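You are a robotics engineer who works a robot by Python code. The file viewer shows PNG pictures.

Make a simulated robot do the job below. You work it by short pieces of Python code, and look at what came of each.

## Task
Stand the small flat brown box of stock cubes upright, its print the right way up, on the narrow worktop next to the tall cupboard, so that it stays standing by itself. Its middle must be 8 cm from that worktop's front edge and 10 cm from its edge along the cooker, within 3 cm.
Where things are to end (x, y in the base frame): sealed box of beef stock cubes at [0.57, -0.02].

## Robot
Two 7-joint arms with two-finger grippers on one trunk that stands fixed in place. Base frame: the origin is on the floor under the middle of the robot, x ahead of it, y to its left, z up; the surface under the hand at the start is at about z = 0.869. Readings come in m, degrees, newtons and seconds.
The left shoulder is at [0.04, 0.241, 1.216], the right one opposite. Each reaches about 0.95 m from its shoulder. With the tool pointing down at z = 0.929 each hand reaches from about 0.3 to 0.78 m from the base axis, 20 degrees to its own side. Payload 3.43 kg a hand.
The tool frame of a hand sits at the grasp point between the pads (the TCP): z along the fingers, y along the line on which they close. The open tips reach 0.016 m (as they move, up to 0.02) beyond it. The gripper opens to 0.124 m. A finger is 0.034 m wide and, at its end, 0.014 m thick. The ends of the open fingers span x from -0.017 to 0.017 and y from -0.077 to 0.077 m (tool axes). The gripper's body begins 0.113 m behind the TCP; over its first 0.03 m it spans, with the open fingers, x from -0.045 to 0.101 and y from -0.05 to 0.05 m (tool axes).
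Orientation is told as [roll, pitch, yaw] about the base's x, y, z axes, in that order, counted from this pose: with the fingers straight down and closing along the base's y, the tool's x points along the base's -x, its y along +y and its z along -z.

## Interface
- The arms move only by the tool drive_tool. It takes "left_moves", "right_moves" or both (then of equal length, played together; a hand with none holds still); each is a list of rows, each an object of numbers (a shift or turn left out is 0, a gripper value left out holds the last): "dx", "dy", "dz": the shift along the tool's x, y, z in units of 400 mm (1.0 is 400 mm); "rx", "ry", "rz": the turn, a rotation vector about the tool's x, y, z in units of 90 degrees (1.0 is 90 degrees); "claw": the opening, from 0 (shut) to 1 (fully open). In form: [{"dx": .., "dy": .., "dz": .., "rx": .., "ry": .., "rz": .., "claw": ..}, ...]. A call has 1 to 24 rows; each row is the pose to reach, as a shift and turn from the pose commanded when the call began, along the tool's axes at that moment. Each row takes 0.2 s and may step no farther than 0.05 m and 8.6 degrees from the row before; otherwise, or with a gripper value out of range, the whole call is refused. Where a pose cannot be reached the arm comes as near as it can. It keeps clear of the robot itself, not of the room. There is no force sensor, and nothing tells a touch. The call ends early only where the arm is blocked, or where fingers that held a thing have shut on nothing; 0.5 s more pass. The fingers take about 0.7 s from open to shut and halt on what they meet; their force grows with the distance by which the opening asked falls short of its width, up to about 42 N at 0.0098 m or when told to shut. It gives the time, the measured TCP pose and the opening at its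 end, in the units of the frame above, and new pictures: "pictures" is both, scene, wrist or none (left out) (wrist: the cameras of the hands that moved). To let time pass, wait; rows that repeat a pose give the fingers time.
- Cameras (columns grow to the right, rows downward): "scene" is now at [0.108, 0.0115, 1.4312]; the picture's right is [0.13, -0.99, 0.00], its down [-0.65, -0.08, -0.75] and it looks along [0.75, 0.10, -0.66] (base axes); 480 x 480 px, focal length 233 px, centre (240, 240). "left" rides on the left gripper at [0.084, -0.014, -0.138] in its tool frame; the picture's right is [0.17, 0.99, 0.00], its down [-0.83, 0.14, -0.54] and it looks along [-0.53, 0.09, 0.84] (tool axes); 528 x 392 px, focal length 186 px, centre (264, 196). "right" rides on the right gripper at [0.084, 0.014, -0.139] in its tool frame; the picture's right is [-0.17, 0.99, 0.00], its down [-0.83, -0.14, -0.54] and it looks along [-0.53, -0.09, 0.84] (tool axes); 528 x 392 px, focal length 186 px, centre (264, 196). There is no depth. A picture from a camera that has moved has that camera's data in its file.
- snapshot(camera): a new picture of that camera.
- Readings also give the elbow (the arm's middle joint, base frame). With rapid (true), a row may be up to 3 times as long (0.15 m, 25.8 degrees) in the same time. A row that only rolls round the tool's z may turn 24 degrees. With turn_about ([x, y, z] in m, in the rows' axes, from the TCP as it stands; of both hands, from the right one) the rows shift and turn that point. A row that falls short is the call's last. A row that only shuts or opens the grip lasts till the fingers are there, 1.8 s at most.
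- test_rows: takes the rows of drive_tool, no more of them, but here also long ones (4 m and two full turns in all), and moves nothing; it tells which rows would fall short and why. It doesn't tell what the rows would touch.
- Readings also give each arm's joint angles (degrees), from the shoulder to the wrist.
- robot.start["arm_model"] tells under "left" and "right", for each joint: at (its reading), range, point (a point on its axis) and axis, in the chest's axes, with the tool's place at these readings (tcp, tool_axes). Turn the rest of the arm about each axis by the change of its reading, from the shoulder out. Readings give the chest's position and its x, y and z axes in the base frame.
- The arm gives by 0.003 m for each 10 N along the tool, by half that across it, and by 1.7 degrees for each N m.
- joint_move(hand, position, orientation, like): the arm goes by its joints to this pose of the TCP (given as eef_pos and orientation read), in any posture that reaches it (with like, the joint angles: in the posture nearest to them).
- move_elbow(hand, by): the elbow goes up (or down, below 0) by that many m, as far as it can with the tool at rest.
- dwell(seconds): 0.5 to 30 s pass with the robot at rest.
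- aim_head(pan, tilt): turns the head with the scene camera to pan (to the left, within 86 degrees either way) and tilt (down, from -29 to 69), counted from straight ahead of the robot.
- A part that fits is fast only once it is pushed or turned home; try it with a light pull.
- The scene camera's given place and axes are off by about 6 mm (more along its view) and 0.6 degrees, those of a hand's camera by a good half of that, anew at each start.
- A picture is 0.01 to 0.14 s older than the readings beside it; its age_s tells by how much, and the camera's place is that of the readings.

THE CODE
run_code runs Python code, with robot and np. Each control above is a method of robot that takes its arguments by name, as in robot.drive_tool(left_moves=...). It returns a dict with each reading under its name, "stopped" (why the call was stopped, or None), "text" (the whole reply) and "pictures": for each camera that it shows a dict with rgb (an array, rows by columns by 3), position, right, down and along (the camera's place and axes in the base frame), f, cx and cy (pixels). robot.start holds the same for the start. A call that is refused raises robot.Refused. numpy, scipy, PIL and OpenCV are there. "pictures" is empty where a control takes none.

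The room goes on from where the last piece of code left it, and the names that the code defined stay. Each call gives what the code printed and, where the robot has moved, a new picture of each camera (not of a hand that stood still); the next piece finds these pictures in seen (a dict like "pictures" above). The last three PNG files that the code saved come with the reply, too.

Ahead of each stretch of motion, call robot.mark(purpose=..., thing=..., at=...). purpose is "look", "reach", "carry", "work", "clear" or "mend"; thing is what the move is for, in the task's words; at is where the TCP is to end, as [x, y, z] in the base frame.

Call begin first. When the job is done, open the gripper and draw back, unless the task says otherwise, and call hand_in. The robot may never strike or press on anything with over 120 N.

Request:
begin()

```text
The code runs in /workdir/runs/start0.
time: 0.0
left_eef_pos: [0.384, 0.1595, 1.1461]
left_orientation: [0.0, 0.1, -4.0]
left_opening: 0.1241
left_joint angles: [111.7, 44.6, -83.8, 122.0, -108.2, 123.6, -146.7]
left_elbow: [0.298, 0.4769, 1.3223]
right_eef_pos: [0.3538, -0.2175, 1.1562]
right_orientation: [0.1, 0.1, -4.2]
right_opening: 0.124
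right_joint angles: [108.4, 54.5, -75.8, 127.6, -112.4, 133.8, -147.1]
right_elbow: [0.2618, -0.5237, 1.2999]
chest position: [-0.0004, -0.0009, 1.2148]
chest axes: [[1.0, 0.0, 0.0], [0.0, 1.0, 0.0], [0.0, 0.0, 1.0]]
head pan, tilt: [7.4, 41.0]
at 0 s; pictures: scene, right, left
```

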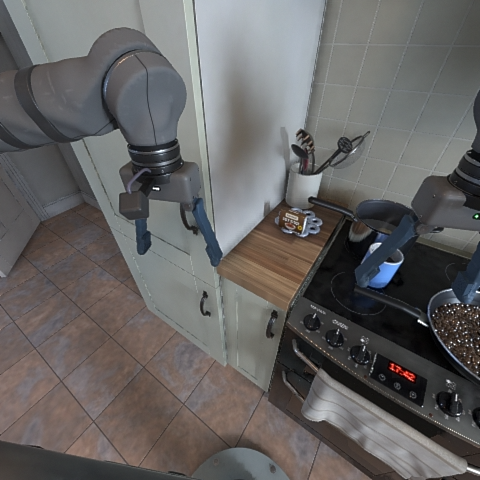

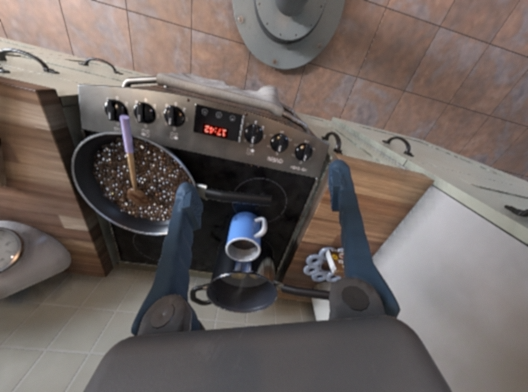

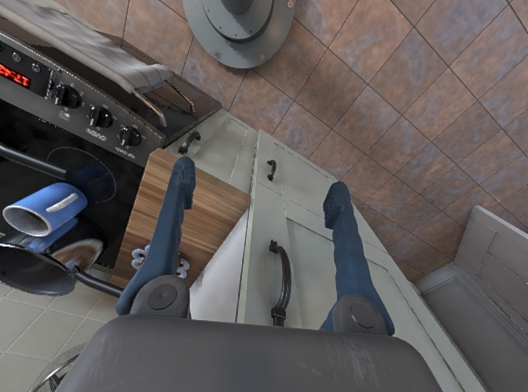

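```python
from PIL import Image
import cv2, json
print(robot.start.keys())
print(robot.start['arm_model'])
P=robot.start['pictures']
for k,v in P.items():
    print(k,{a:b for a,b in v.items() if a!='rgb'})
def crop(p,x0,y0,x1,y1,name,s=8):
    im=Image.fromarray(p['rgb'][y0:y1,x0:x1]).resize(((x1-x0)*s,(y1-y0)*s),Image.BICUBIC); im.save(name)
crop(P['scene'],260,180,350,260,'a.png',11)
crop(P['scene'],200,120,420,340,'b.png',5)
crop(P['right'],280,220,370,300,'c.png',10)
```

```text
dict_keys(['stopped', 'text', 'time', 'left_eef_pos', 'left_orientation', 'left_opening', 'left_joint angles', 'left_elbow', 'right_eef_pos', 'right_orientation', 'right_opening', 'right_joint angles', 'right_elbow', 'chest position', 'chest axes', 'head pan, tilt', 'pictures', 'arm_model'])
{'left': {'at': [111.75, 44.6, -83.83, 122.0, -108.18, 123.55, -146.68], 'range': [[-66.0, 170.0], [-23.0, 147.0], [-147.0, 147.0], [2.0, 144.0], [-164.0, 164.0], [-164.0, 164.0], [-172.0, 172.0]], 'point': [[0.04, 0.1683, 0.0], [0.04, 0.2412, 0.0], [0.1127, 0.3184, 0.029], [0.3012, 0.4763, 0.1078], [0.3465, 0.3797, 0.1382], [0.384, 0.1597, 0.1754], [0.384, 0.1597, 0.1204]], 'axis': [[0.0, -1.0, 0.0], [-0.3705, 0.0, 0.9288], [-0.6614, -0.7022, -0.2638], [0.4384, -0.0765, -0.8955], [-0.1657, 0.9724, -0.1642], [0.5254, 0.6884, 0.5001], [0.0001, 0.0, 1.0]], 'slides': [False, False, False, False, False, False, False], 'tcp': [0.3839, 0.1597, -0.0696], 'tool_axes': [[-0.9975, 0.0703, 0.0001], [0.0703, 0.9975, 0.0], [-0.0001, 0.0, -1.0]]}, 'right': {'at': [108.41, 54.48, -75.82, 127.56, -112.36, 133.79, -147.1], 'range': [[-66.0, 170.0], [-23.0, 147.0], [-147.0, 147.0], [2.0, 144.0], [-164.0, 164.0], [-164.0, 164.0], [-172.0, 172.0]], 'point': [[0.04, -0.1684, 0.0], [0.04, -0.2413, 0.0], [0.1006, -0.3307, 0.0202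], [0.2629, -0.5218, 0.0823], [0.3102, -0.4308, 0.1247], [0.3546, -0.2175, 0.1858], [0.3545, -0.2175, 0.1308]], 'axis': [[0.0, -1.0, 0.0], [0.3159, 0.0, -0.9488], [0.5513, -0.8139, 0.1835], [-0.4954, -0.1423, 0.8569], [0.1961, 0.9427, 0.2699], [-0.4165, 0.76, -0.4989], [-0.0005, 0.0014, -1.0]], 'slides': [False, False, False, False, False, False, False], 'tcp': [0.3544, -0.2172, -0.0592], 'tool_axes': [[-0.9974, 0.0727, 0.0006], [0.0727, 0.9974, 0.0014], [-0.0005, 0.0014, -1.0]]}}
scene {'position': array([0.108 , 0.0115, 1.4312]), 'right': array([ 0.1292, -0.9916,  0.    ]), 'down': array([-0.6505, -0.0847, -0.7548]), 'along': array([ 0.7485,  0.0975, -0.656 ]), 'f': 232.7, 'cx': 240.0, 'cy': 240.0, 'age_s': 0.09}
right {'position': array([ 0.2712, -0.1968,  1.2962]), 'right': array([2.358e-01, 9.718e-01, 3.000e-04]), 'down': array([ 0.8188, -0.1989,  0.5384]), 'along': array([ 0.5234, -0.1268, -0.8426]), 'f': 186.1, 'cx': 264.0, 'cy': 196.0, 'age_s': 0.094}
left {'position': array([0.2994, 0.1517, 1.2863]), 'right': array([-0.0947,  0.9955,  0.001 ]), 'down': array([0.8387, 0.0792, 0.5387]), 'along': array([ 0.5362,  0.0518, -0.8425]), 'f': 186.1, 'cx': 264.0, 'cy': 196.0, 'age_s': 0.089}
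at 0 s; pictures: a.png, b.png, c.png
```

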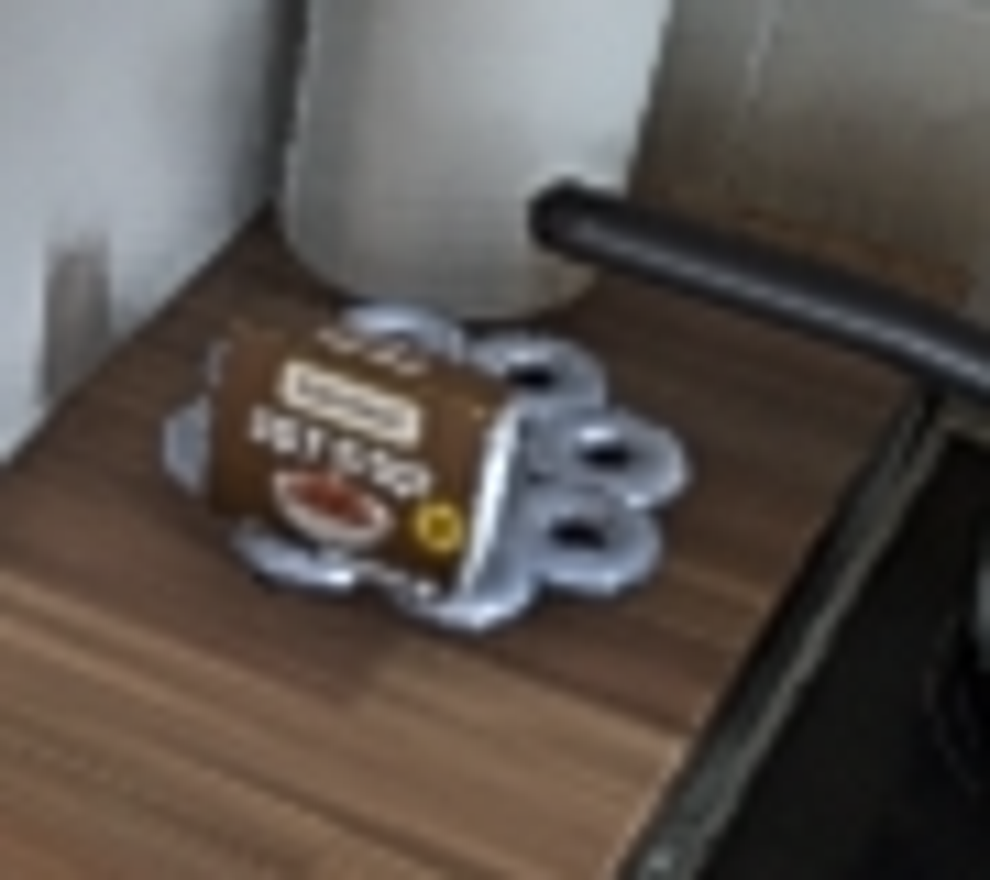

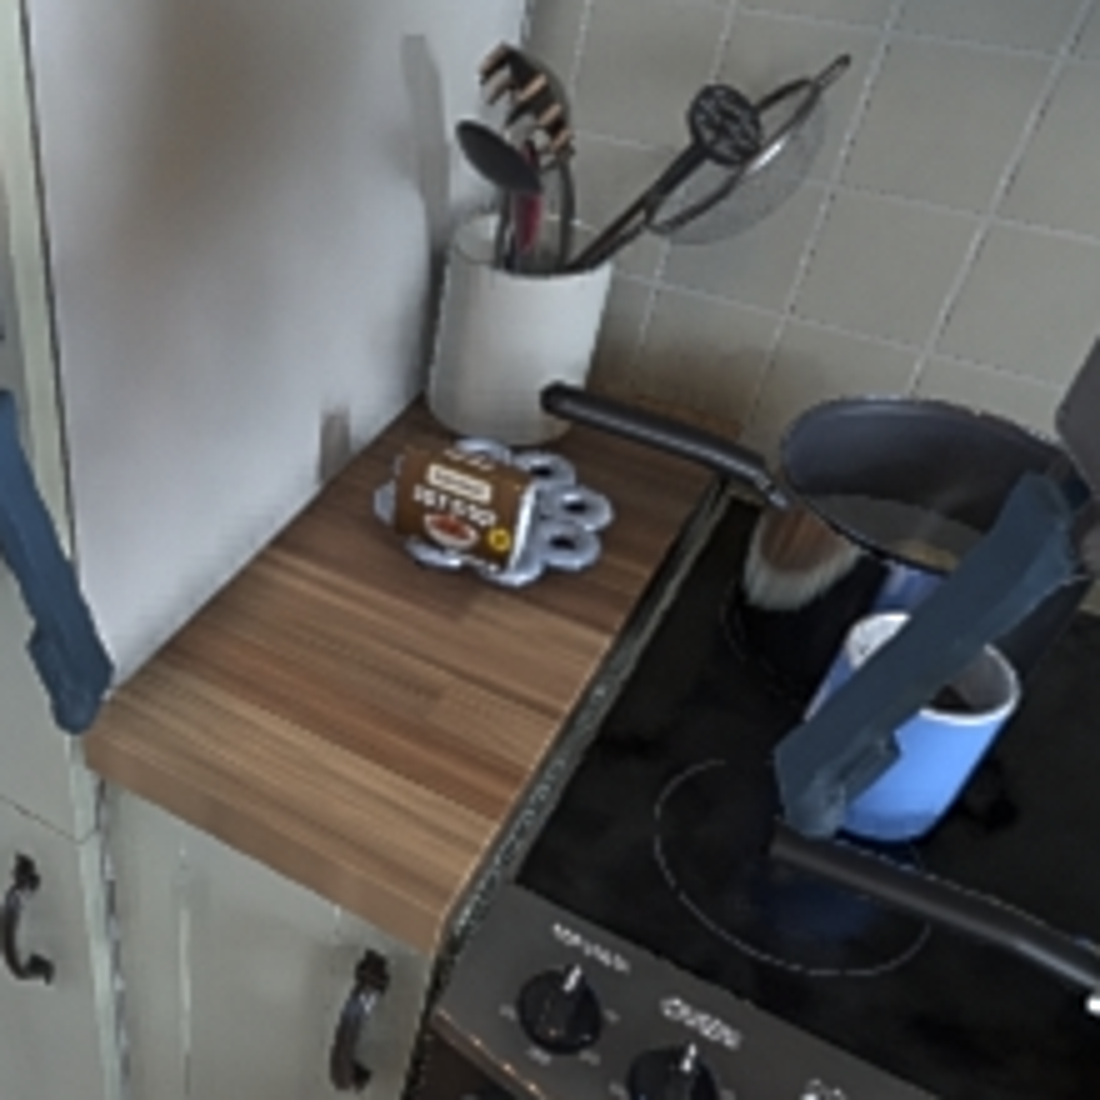

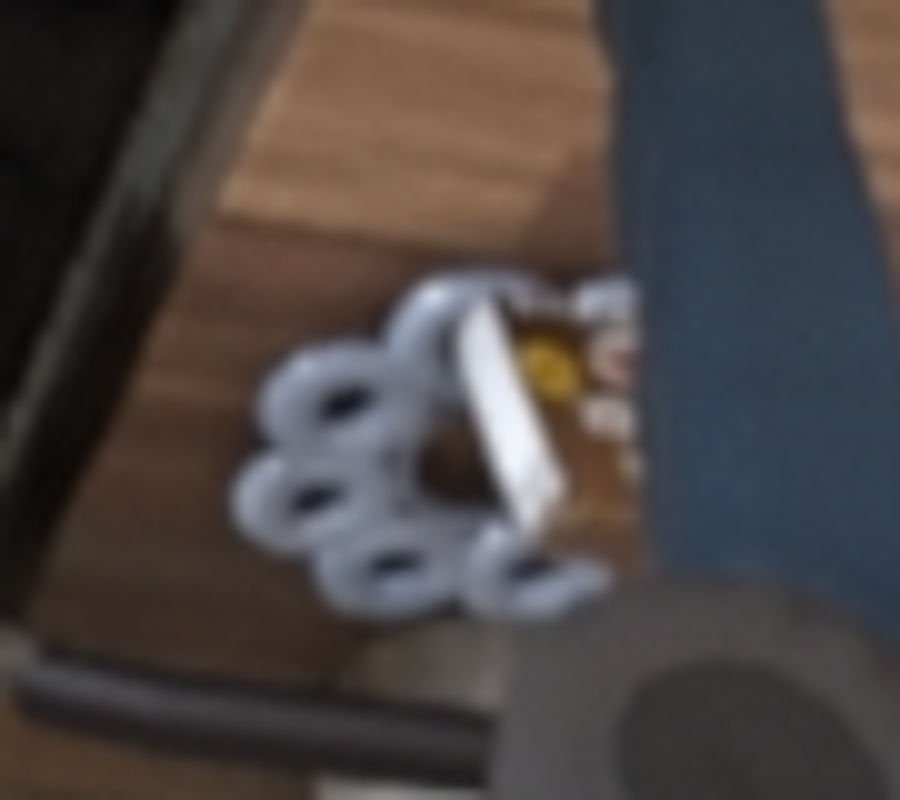

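```python
def ray(p,u,v):
    d=p['along']+p['right']*(u-p['cx'])/p['f']+p['down']*(v-p['cy'])/p['f']
    return p['position'],d/np.linalg.norm(d)
def onz(p,u,v,z):
    o,d=ray(p,u,v); return o+d*(z-o[2])/d[2]
def proj(p,X):
    d=np.asarray(X)-p['position']; z=d@p['along']
    return np.array([p['cx']+p['f']*(d@p['right'])/z,p['cy']+p['f']*(d@p['down'])/z]).T
def tri(*obs):
    A=np.zeros((3,3));b=np.zeros(3)
    for p,u,v in obs:
        o,d=ray(p,u,v);M=np.eye(3)-np.outer(d,d);A+=M;b+=M@o
    X=np.linalg.solve(A,b)
    return X.round(4),[(proj(p,X)-[u,v]).round(1) for p,u,v in obs]
np.set_printoptions(precision=4,suppress=True)
S,R,L=P['scene'],P['right'],P['left']
print('top front right',tri((S,260+500/11,180+412/11),(R,280+56.5,220+49)))
print('bottom front right',tri((S,260+455/11,180+598/11),(R,280+48.8,220+29.8)))
print('yellow',tri((S,260+437/11,180+527/11),(R,280+55,220+36.8)))
print('worktop front right',tri((S,200+445/5,120+915/5),(L,150,153)), onz(S,200+445/5,120+915/5,.869),onz(L,150,153,.869))
print('front left',onz(S,200+85/5,120+735/5,.869),onz(L,250,198,.869))
print('back right',onz(S,200+720/5,120+480/5,.869))
print('back left',onz(S,200+420/5,120+400/5,.869))
crop(L,90,120,290,320,'a.png',5)
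crop(R,260,130,460,330,'b.png',5)
snaps=[robot.snapshot(camera='scene')['pictures']['scene'] for i in range(4)]
print([np.abs(s['rgb'].astype(int)-S['rgb']).mean() for s in snaps])
```

```text
top front right (array([ 0.7208, -0.1143,  1.0015]), [array([-0.3,  2.2]), array([0.7, 2.9])])
bottom front right (array([ 0.7243, -0.1143,  0.9328]), [array([-0.1,  1.4]), array([0.5, 1.7])])
yellow (array([ 0.7267, -0.1048,  0.9574]), [array([-0.1,  1.4]), array([0.5, 1.8])])
worktop front right (array([ 0.4511, -0.0638,  0.931 ]), [array([-1. ,  1.8]), array([-1.5,  2.1])]) [ 0.4998 -0.0762  0.869 ] [ 0.4721 -0.0969  0.869 ]
front left [0.6072 0.1519 0.869 ] [0.5748 0.1406 0.869 ]
back right [ 0.9572 -0.3161  0.869 ]
back left [ 1.0532 -0.0691  0.869 ]
[np.float64(0.8470789930555556), np.float64(0.8465219907407407), np.float64(0.8461935763888889), np.float64(0.8458767361111111)]
at 0 s; pictures: a.png, b.png
```

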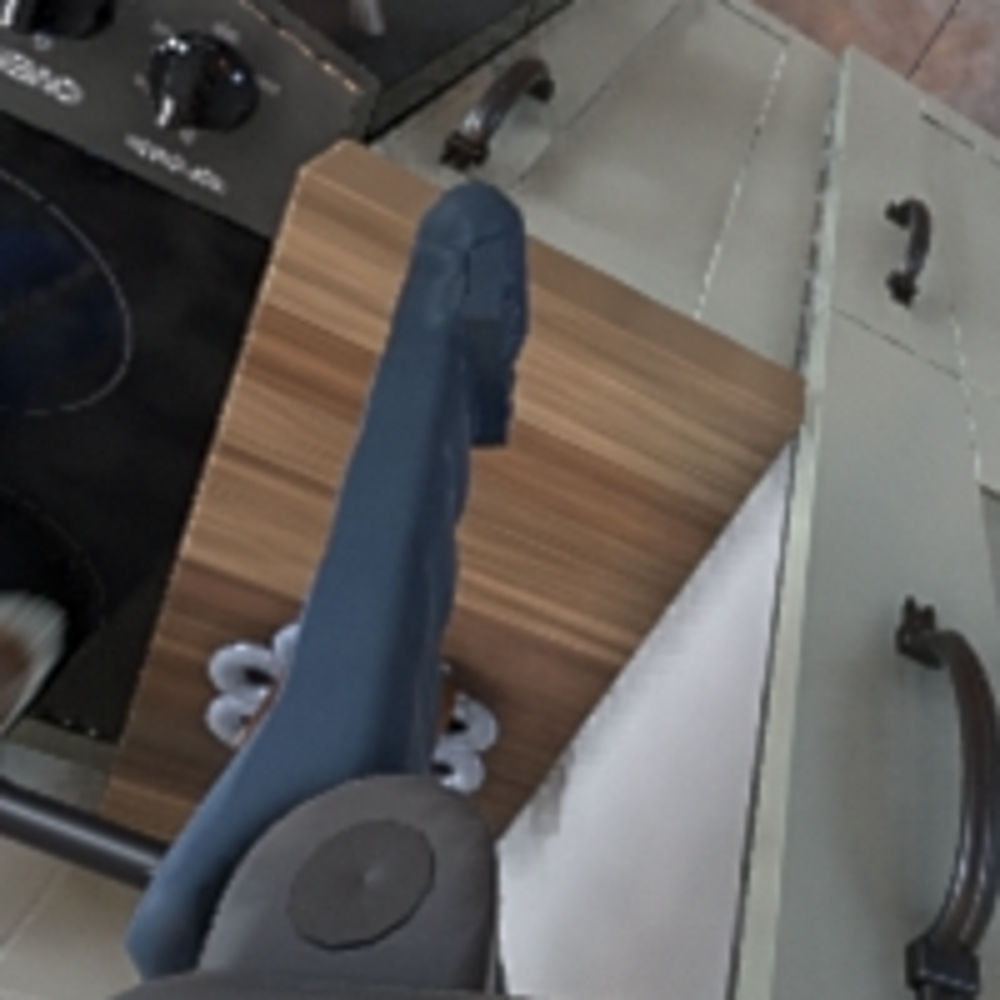

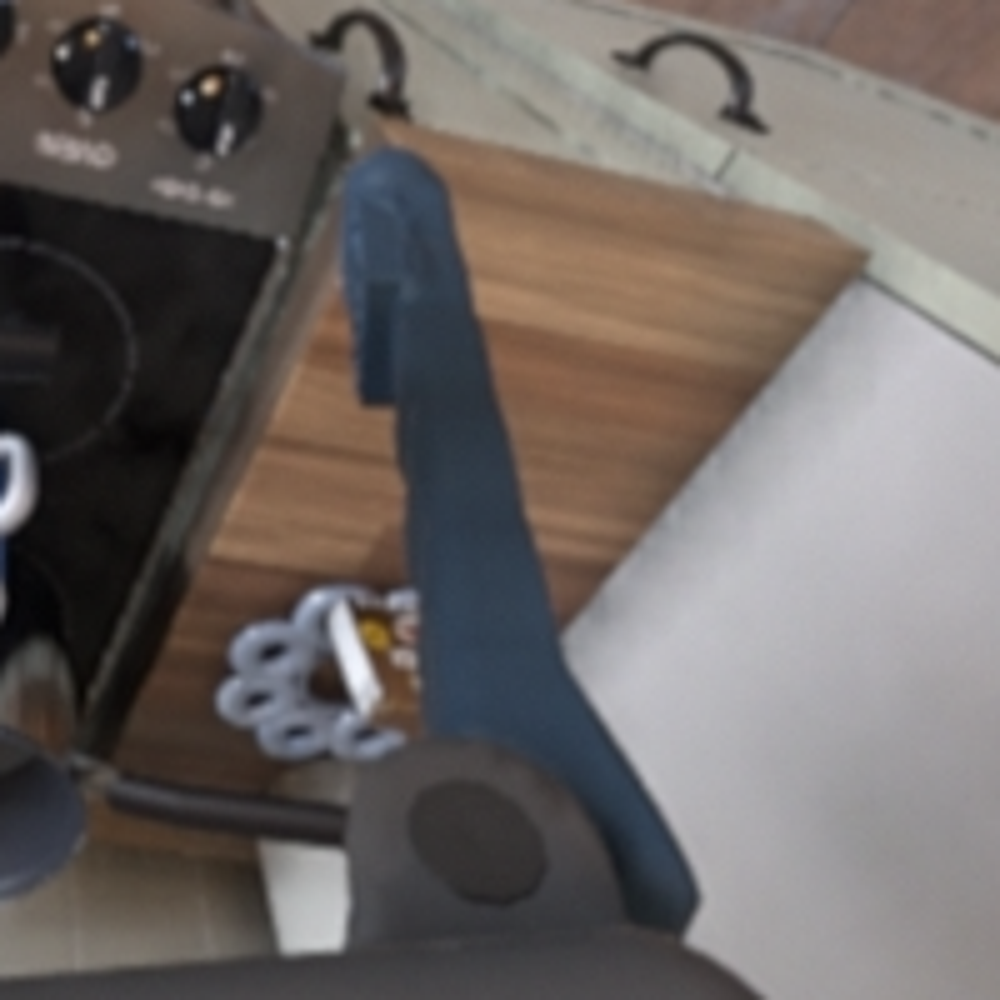

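```python
def avg(cam,n=4):
    ss=[robot.snapshot(camera=cam)['pictures'][cam] for i in range(n)]
    p=dict(ss[-1]);p['rgb']=np.mean([s['rgb'] for s in ss],0).astype(np.uint8);return p
S0,R0,L0=avg('scene'),avg('right'),avg('left')
for z in (0.98,1.0):
    for n,(u,v) in dict(fl=(222,340),fr=(500,412),bl=(238,318),br=(522,388)).items():
        print(z,n,onz(S,260+u/11,180+v/11,z))
for z in (0.915,0.93):
    print(onz(S,260+208/11,180+512/11,z),onz(S,260+455/11,180+598/11,z))
print('front left',tri((L,90+803/5,120+420/5),(R,260+870/5,130+255/5)),tri((L,90+803/5,120+420/5),(R,260+870/5,130+255/5),(S,217,267)))
print('hole1',tri((L,90+258/5,120+678/5),(R,280+34.2,220+40.2)),tri((L,90+258/5,120+678/5),(R,280+34.2,220+40.2),(S,260+578/11,180+535/11)))
print('hob corner',tri((S,200+515/5,120+882/5),(R,260+278/5,130+240/5)))
for p,n in ((S0,'a'),(R0,'b'),(L0,'c')):
    crop(p,0,0,p['rgb'].shape[1],p['rgb'].shape[0],n+'.png',3)
```

```text
0.98 fl [ 0.7926 -0.0392  0.98  ]
0.98 fr [ 0.7643 -0.1226  0.98  ]
0.98 bl [ 0.8058 -0.0443  0.98  ]
0.98 br [ 0.7781 -0.1303  0.98  ]
1.0 fl [ 0.7622 -0.037   1.    ]
1.0 fr [ 0.7352 -0.1166  1.    ]
1.0 bl [ 0.7748 -0.0418  1.    ]
1.0 br [ 0.7483 -0.124   1.    ]
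[ 0.7889 -0.0419  0.915 ] [ 0.7542 -0.1196  0.915 ]
[ 0.7691 -0.0404  0.93  ] [ 0.7354 -0.1158  0.93  ]
front left (array([0.5666, 0.1441, 0.9077]), [array([ 0. , -0.1]), array([0. , 0.1])]) (array([0.5666, 0.1427, 0.9102]), [array([-0.6,  0.4]), array([0.2, 0.8]), array([-0.6,  0.9])])
hole1 (array([ 0.7651, -0.159 ,  0.9246]), [array([ 0.1, -0.4]), array([0.1, 0.4])]) (array([ 0.7667, -0.1579,  0.927 ]), [array([0.2, 0.6]), array([0.7, 1.4]), array([0.4, 1.7])])
hob corner (array([ 0.5192, -0.1175,  0.8713]), [array([0.6, 1.9]), array([1.1, 1.8])])
at 0 s; pictures: a.png, b.png, c.png
```

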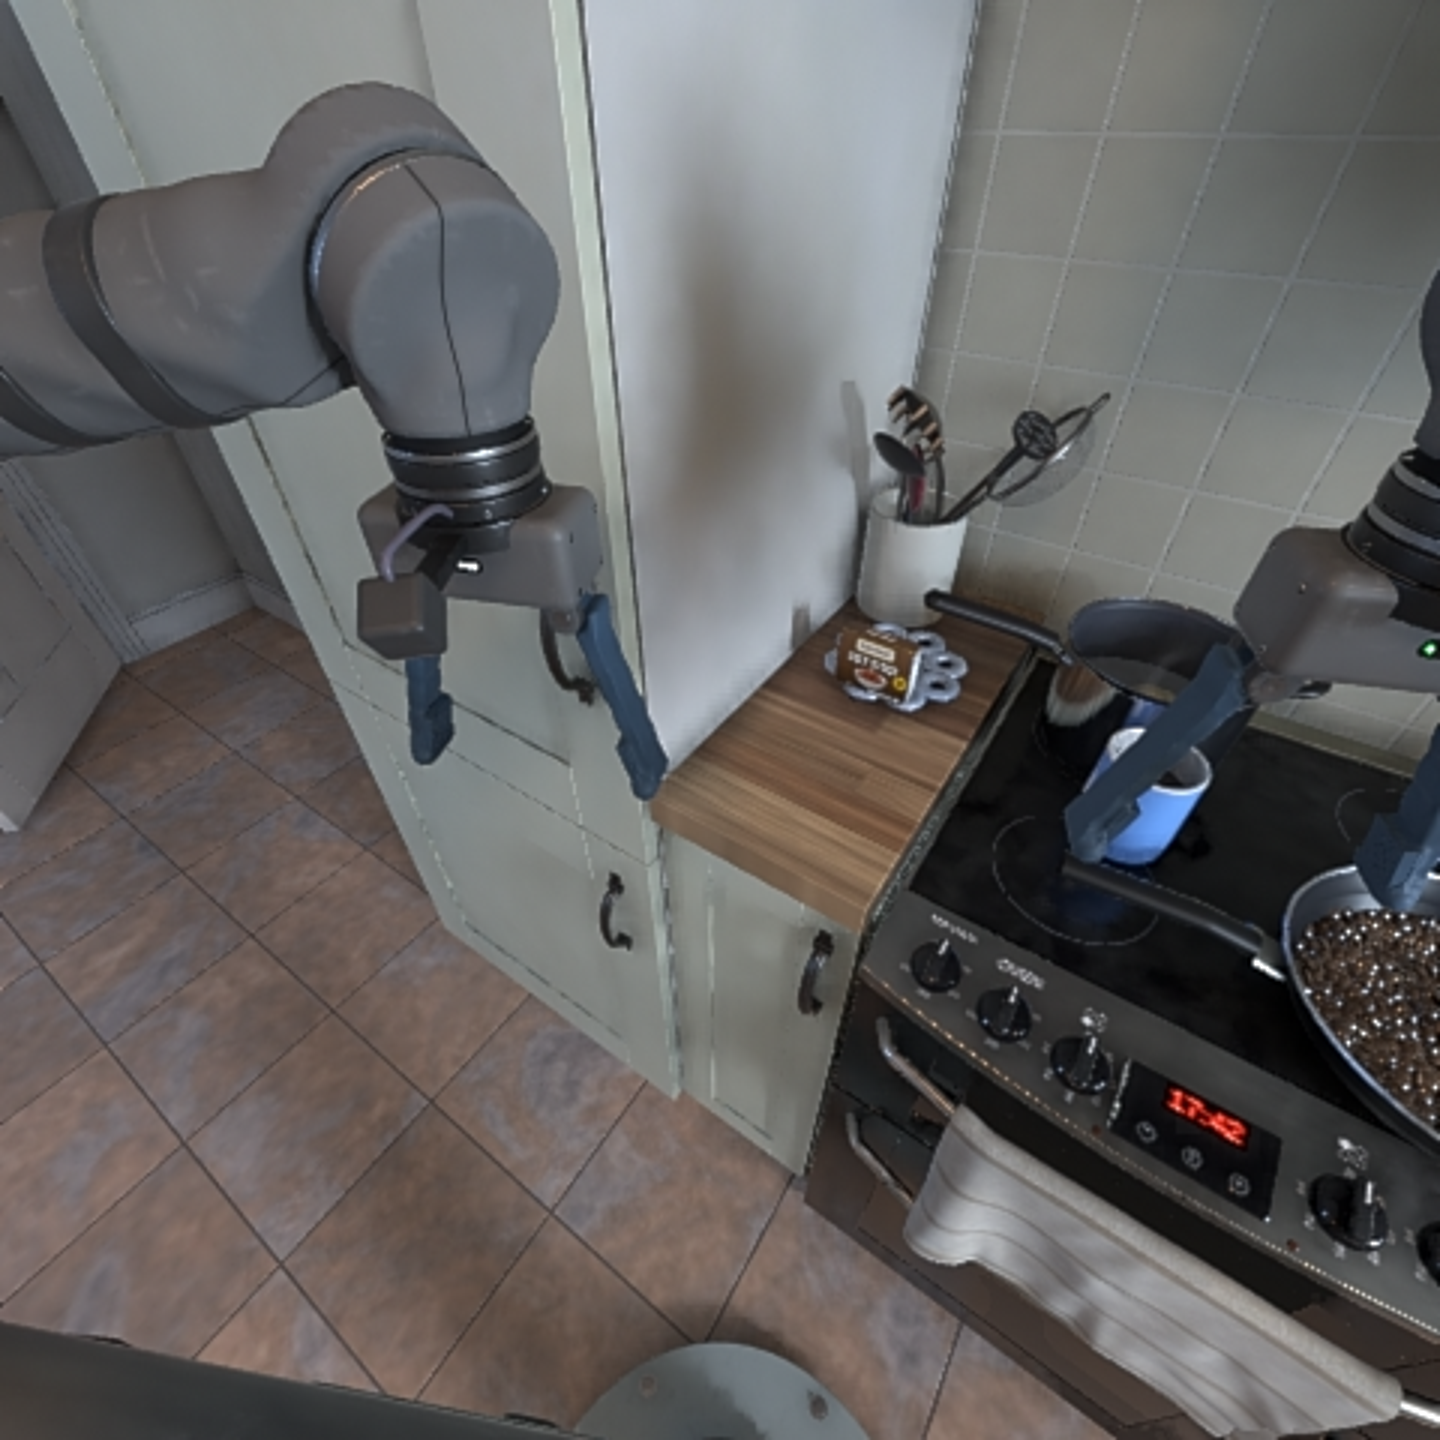

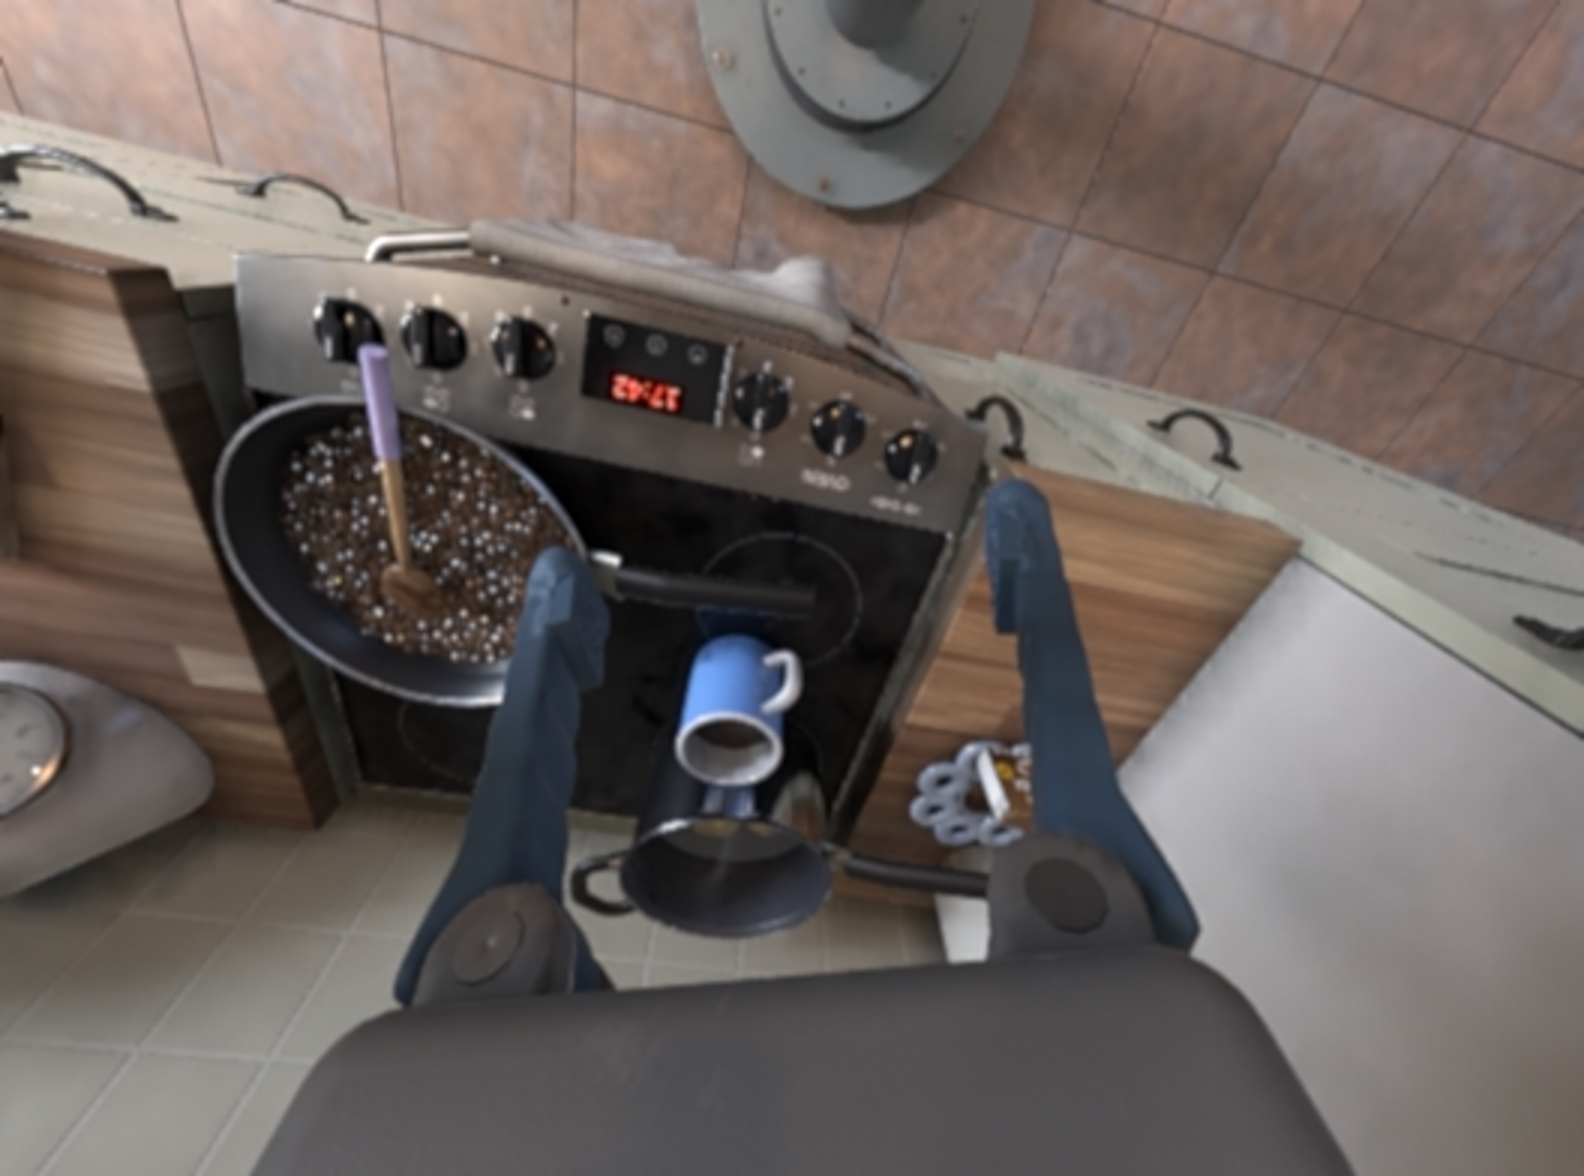

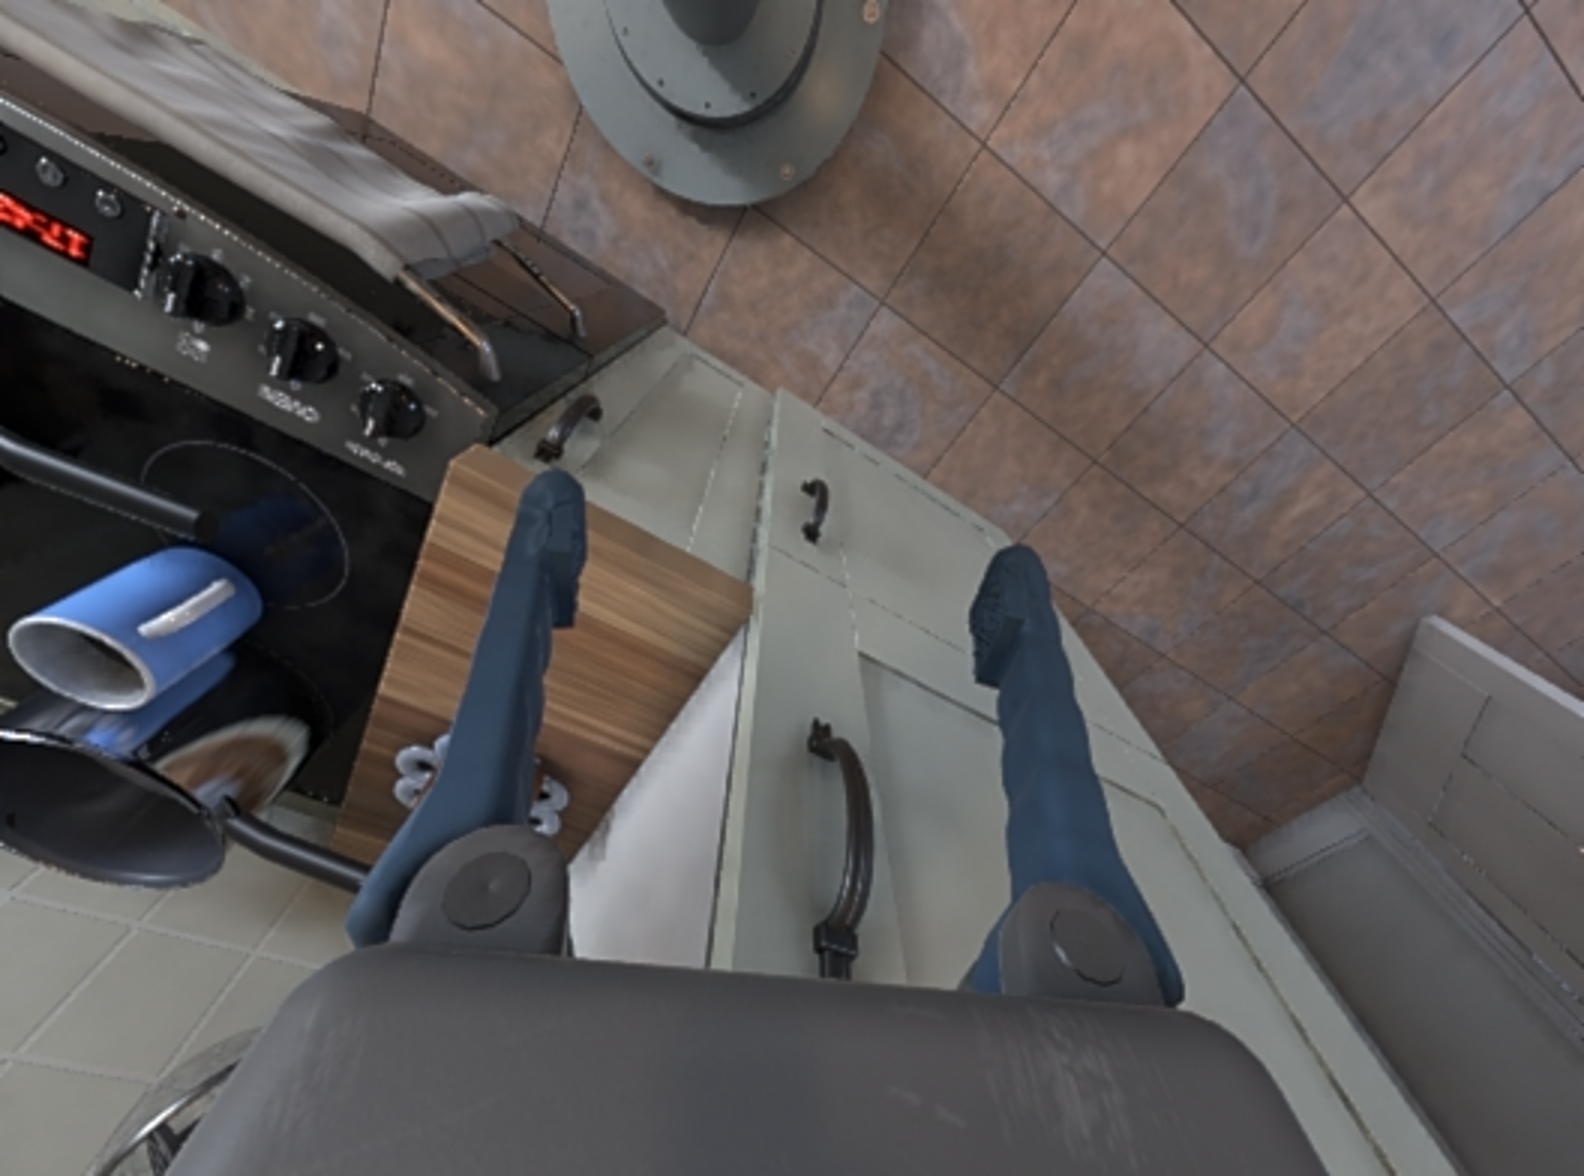

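```python
from scipy.spatial.transform import Rotation as Rot, Slerp
B=np.diag([-1.,1,-1])
def ori(r,p,y): return Rot.from_euler('xyz',[r,p,y],degrees=True).as_matrix()@B
cur=dict(p=np.array(robot.start['right_eef_pos']),R=ori(*robot.start['right_orientation']))
def mkrows(poses,claws=None):
    rows=[]
    for i,(p,Rm) in enumerate(poses):
        d=cur['R'].T@(np.array(p)-cur['p'])/0.4
        r=Rot.from_matrix(cur['R'].T@Rm).as_rotvec()/(np.pi/2)
        row=dict(zip(('dx','dy','dz','rx','ry','rz'),map(float,[*d,*r])))
        if claws is not None: row['claw']=float(claws[i])
        rows.append(row)
    return rows
def bez(pts,t):
    pts=[np.array(p,float) for p in pts]
    while len(pts)>1: pts=[a*(1-t)+b*t for a,b in zip(pts,pts[1:])]
    return pts[0]
def path(ctrl,R1,n):
    sl=Slerp([0,1],Rot.from_matrix([cur['R'],R1]))
    ts=np.arange(1,n+1)/n; ts=np.clip(ts*ts*(3-2*ts),0,1)
    return [(bez([cur['p'],*ctrl],t),sl(t).as_matrix()) for t in ts]
def go(poses,claws=None):
    r=robot.drive_tool(right_moves=mkrows(poses,claws))
    cur['p'],cur['R']=np.array(poses[-1][0]),poses[-1][1]
    print(r['text']);return r
# handle
for z in (1.0,1.02,1.04,1.06):
    print(z,'S end',onz(S,309,199.5,z),'S mid',onz(S,330,205,z),'R',onz(R,328,295,z),onz(R,300,292,z),'L',onz(L,118,292,z),onz(L,95,283,z))
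print('handle root',tri((R,850/3,865/3),(L,235/3,825/3),(S,1058/3,645/3)))
Rg=ori(0,-25,-20)
G=np.array([0.753,-0.08,0.968])
pre=G-0.115*Rg[:,2]
print(pre)
ps=path([[0.58,-0.08,1.15],pre],Rg,14)
print(robot.test_rows(right_moves=mkrows(ps+[(G,Rg),(G+[0,0,.04],Rg),([.57,-.02,1.0],Rg),([.57,-.02,.95],Rg)]))['text'])
```

```text
1.0 S end [ 0.8477 -0.1379  1.    ] S mid [ 0.8205 -0.2057  1.    ] R [ 0.8252 -0.1427  1.    ] [ 0.7911 -0.2185  1.    ] L [ 0.8276 -0.1969  1.    ] [ 0.7903 -0.2428  1.    ]
1.02 S end [ 0.8134 -0.131   1.02  ] S mid [ 0.7874 -0.1956  1.02  ] R [ 0.7878 -0.1463  1.02  ] [ 0.756  -0.2171  1.02  ] L [ 0.7907 -0.1725  1.02  ] [ 0.756  -0.2153  1.02  ]
1.04 S end [ 0.7791 -0.1241  1.04  ] S mid [ 0.7544 -0.1856  1.04  ] R [ 0.7504 -0.15    1.04  ] [ 0.7209 -0.2156  1.04  ] L [ 0.7538 -0.1482  1.04  ] [ 0.7217 -0.1877  1.04  ]
1.06 S end [ 0.7448 -0.1171  1.06  ] S mid [ 0.7213 -0.1755  1.06  ] R [ 0.713  -0.1536  1.06  ] [ 0.6858 -0.2141  1.06  ] L [ 0.7169 -0.1238  1.06  ] [ 0.6874 -0.1601  1.06  ]
handle root (array([ 0.7474, -0.2595,  1.01  ]), [array([-0.2,  0.4]), array([-0.6,  1.1]), array([-0.4,  1. ])])
[ 0.7073 -0.0634  1.0722]
every row is in reach
at 0 s; pictures: scene
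```

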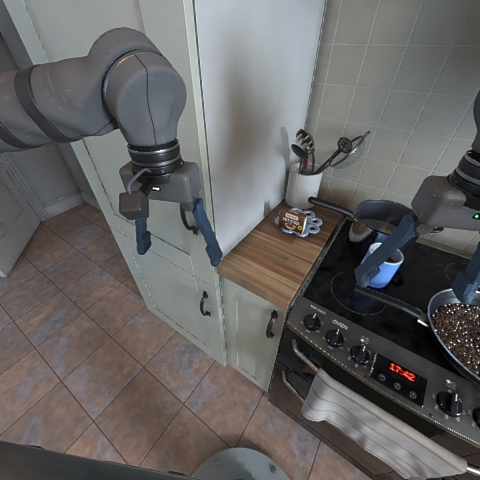

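```python
Rg=ori(0,-28,-20)
G=np.array([0.750,-0.08,0.968])
pre=G-0.11*Rg[:,2]
ps=path([[0.57,-0.09,1.16],pre-0.05*Rg[:,2],pre],Rg,14)
print(max(np.linalg.norm(a[0]-b[0]) for a,b in zip(ps,ps[1:])))
robot.mark(purpose='reach',thing='box of stock cubes',at=G.tolist())
r=go(ps)
```

```text
0.05230202771776707
Traceback (most recent call last):
  File "code5", line 8, in <module>
    r=go(ps)
  File "code4", line 24, in go
    r=robot.drive_tool(right_moves=mkrows(poses,claws))
Refused: row 4 steps farther than a row can; nothing moved
at 0 s; pictures: scene
```

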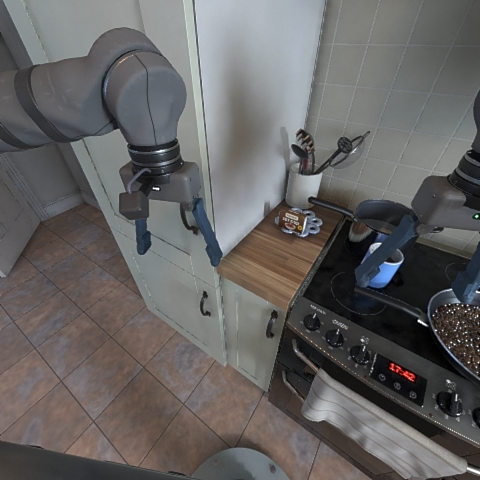

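```python
ps=path([[0.55,-0.11,1.16],pre-0.05*Rg[:,2],pre],Rg,16)
print(max(np.linalg.norm(a[0]-b[0]) for a,b in zip(ps,ps[1:])))
r=go(ps)
R1,S1=avg('right'),avg('scene')
print({a:b for a,b in R1.items() if a!='rgb'})
crop(R1,190,170,360,320,'a.png',7)
```

```text
0.04466794393466896
time: 3.9
left_eef_pos: [0.384, 0.1595, 1.146]
left_orientation: [0.0, 0.1, -4.0]
left_opening: 0.1241
left_joint angles: [111.7, 44.6, -83.8, 122.0, -108.2, 123.6, -146.7]
left_elbow: [0.298, 0.4769, 1.3223]
right_eef_pos: [0.7028, -0.0608, 1.065]
right_orientation: [0.2, -28.0, -20.1]
right_opening: 0.124
right_joint angles: [98.5, 13.1, -92.8, 73.1, -142.3, 104.6, -132.5]
right_elbow: [0.4009, -0.2966, 1.2689]
right joints allow a turn about the tool's z of: [310.0, -50.0]
chest position: [-0.0004, -0.0009, 1.2148]
chest axes: [[1.0, 0.0, 0.0], [0.0, 1.0, 0.0], [0.0, 0.0, 1.0]]
head pan, tilt: [7.4, 41.0]
{'position': array([0.5754, 0.0003, 1.1486]), 'right': array([0.476 , 0.8758, 0.0801]), 'down': array([ 0.4024, -0.2979,  0.8657]), 'along': array([ 0.7819, -0.3799, -0.4942]), 'f': 186.1, 'cx': 264.0, 'cy': 196.0, 'age_s': 0.067}
at 4 s; pictures: scene, right, a.png
```

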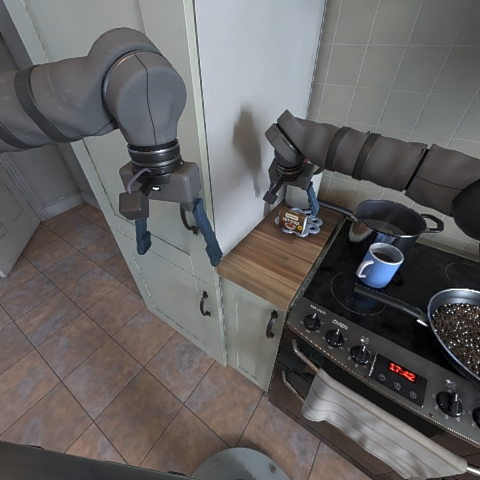

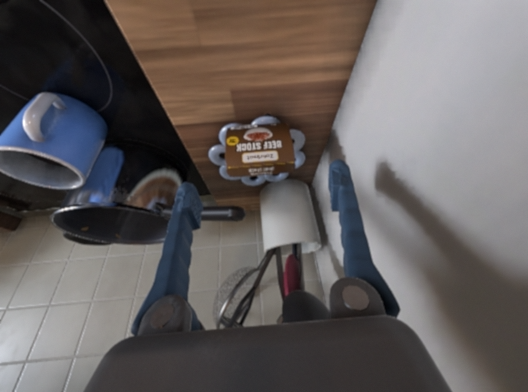

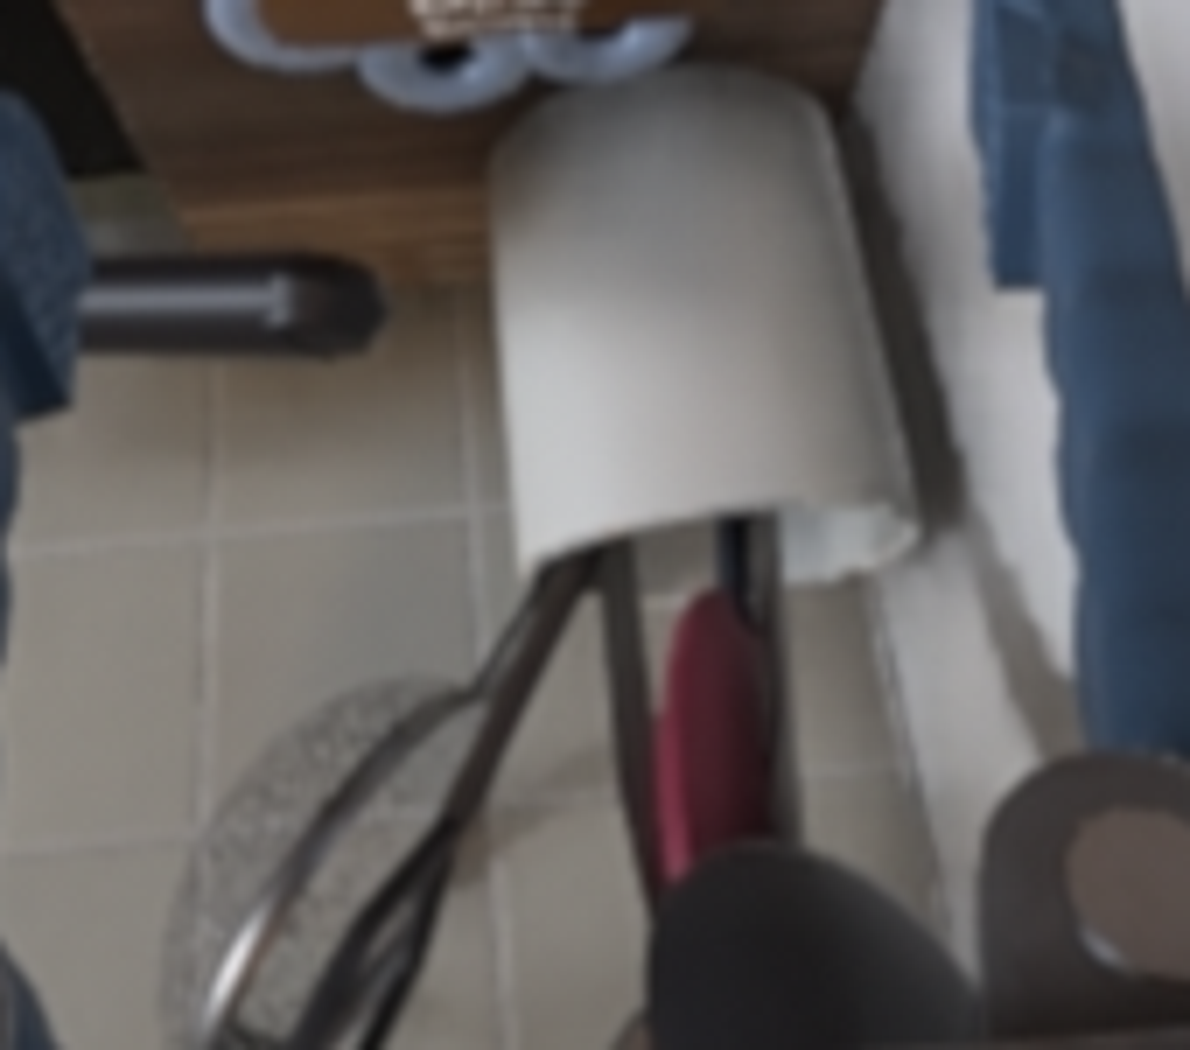

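```python
crop(R1,205,105,315,195,'a.png',11)
crop(R0,300,235,350,290,'b.png',18)
crop(S0,270,200,325,245,'c.png',18)
print('handle end',tri((R1,244.5,213.5),(S,308.5,199.5)))
print('spoon',tri((R1,302,305),(S,299.5,151.5)))
```

```text
handle end (array([ 0.7601, -0.119 ,  1.0493]), [array([0.4, 1.1]), array([-0. ,  0.5])])
spoon (array([ 0.8521, -0.0852,  1.1597]), [array([6.1, 3. ]), array([2.1, 1.6])])
at 4 s; pictures: a.png, b.png, c.png
```

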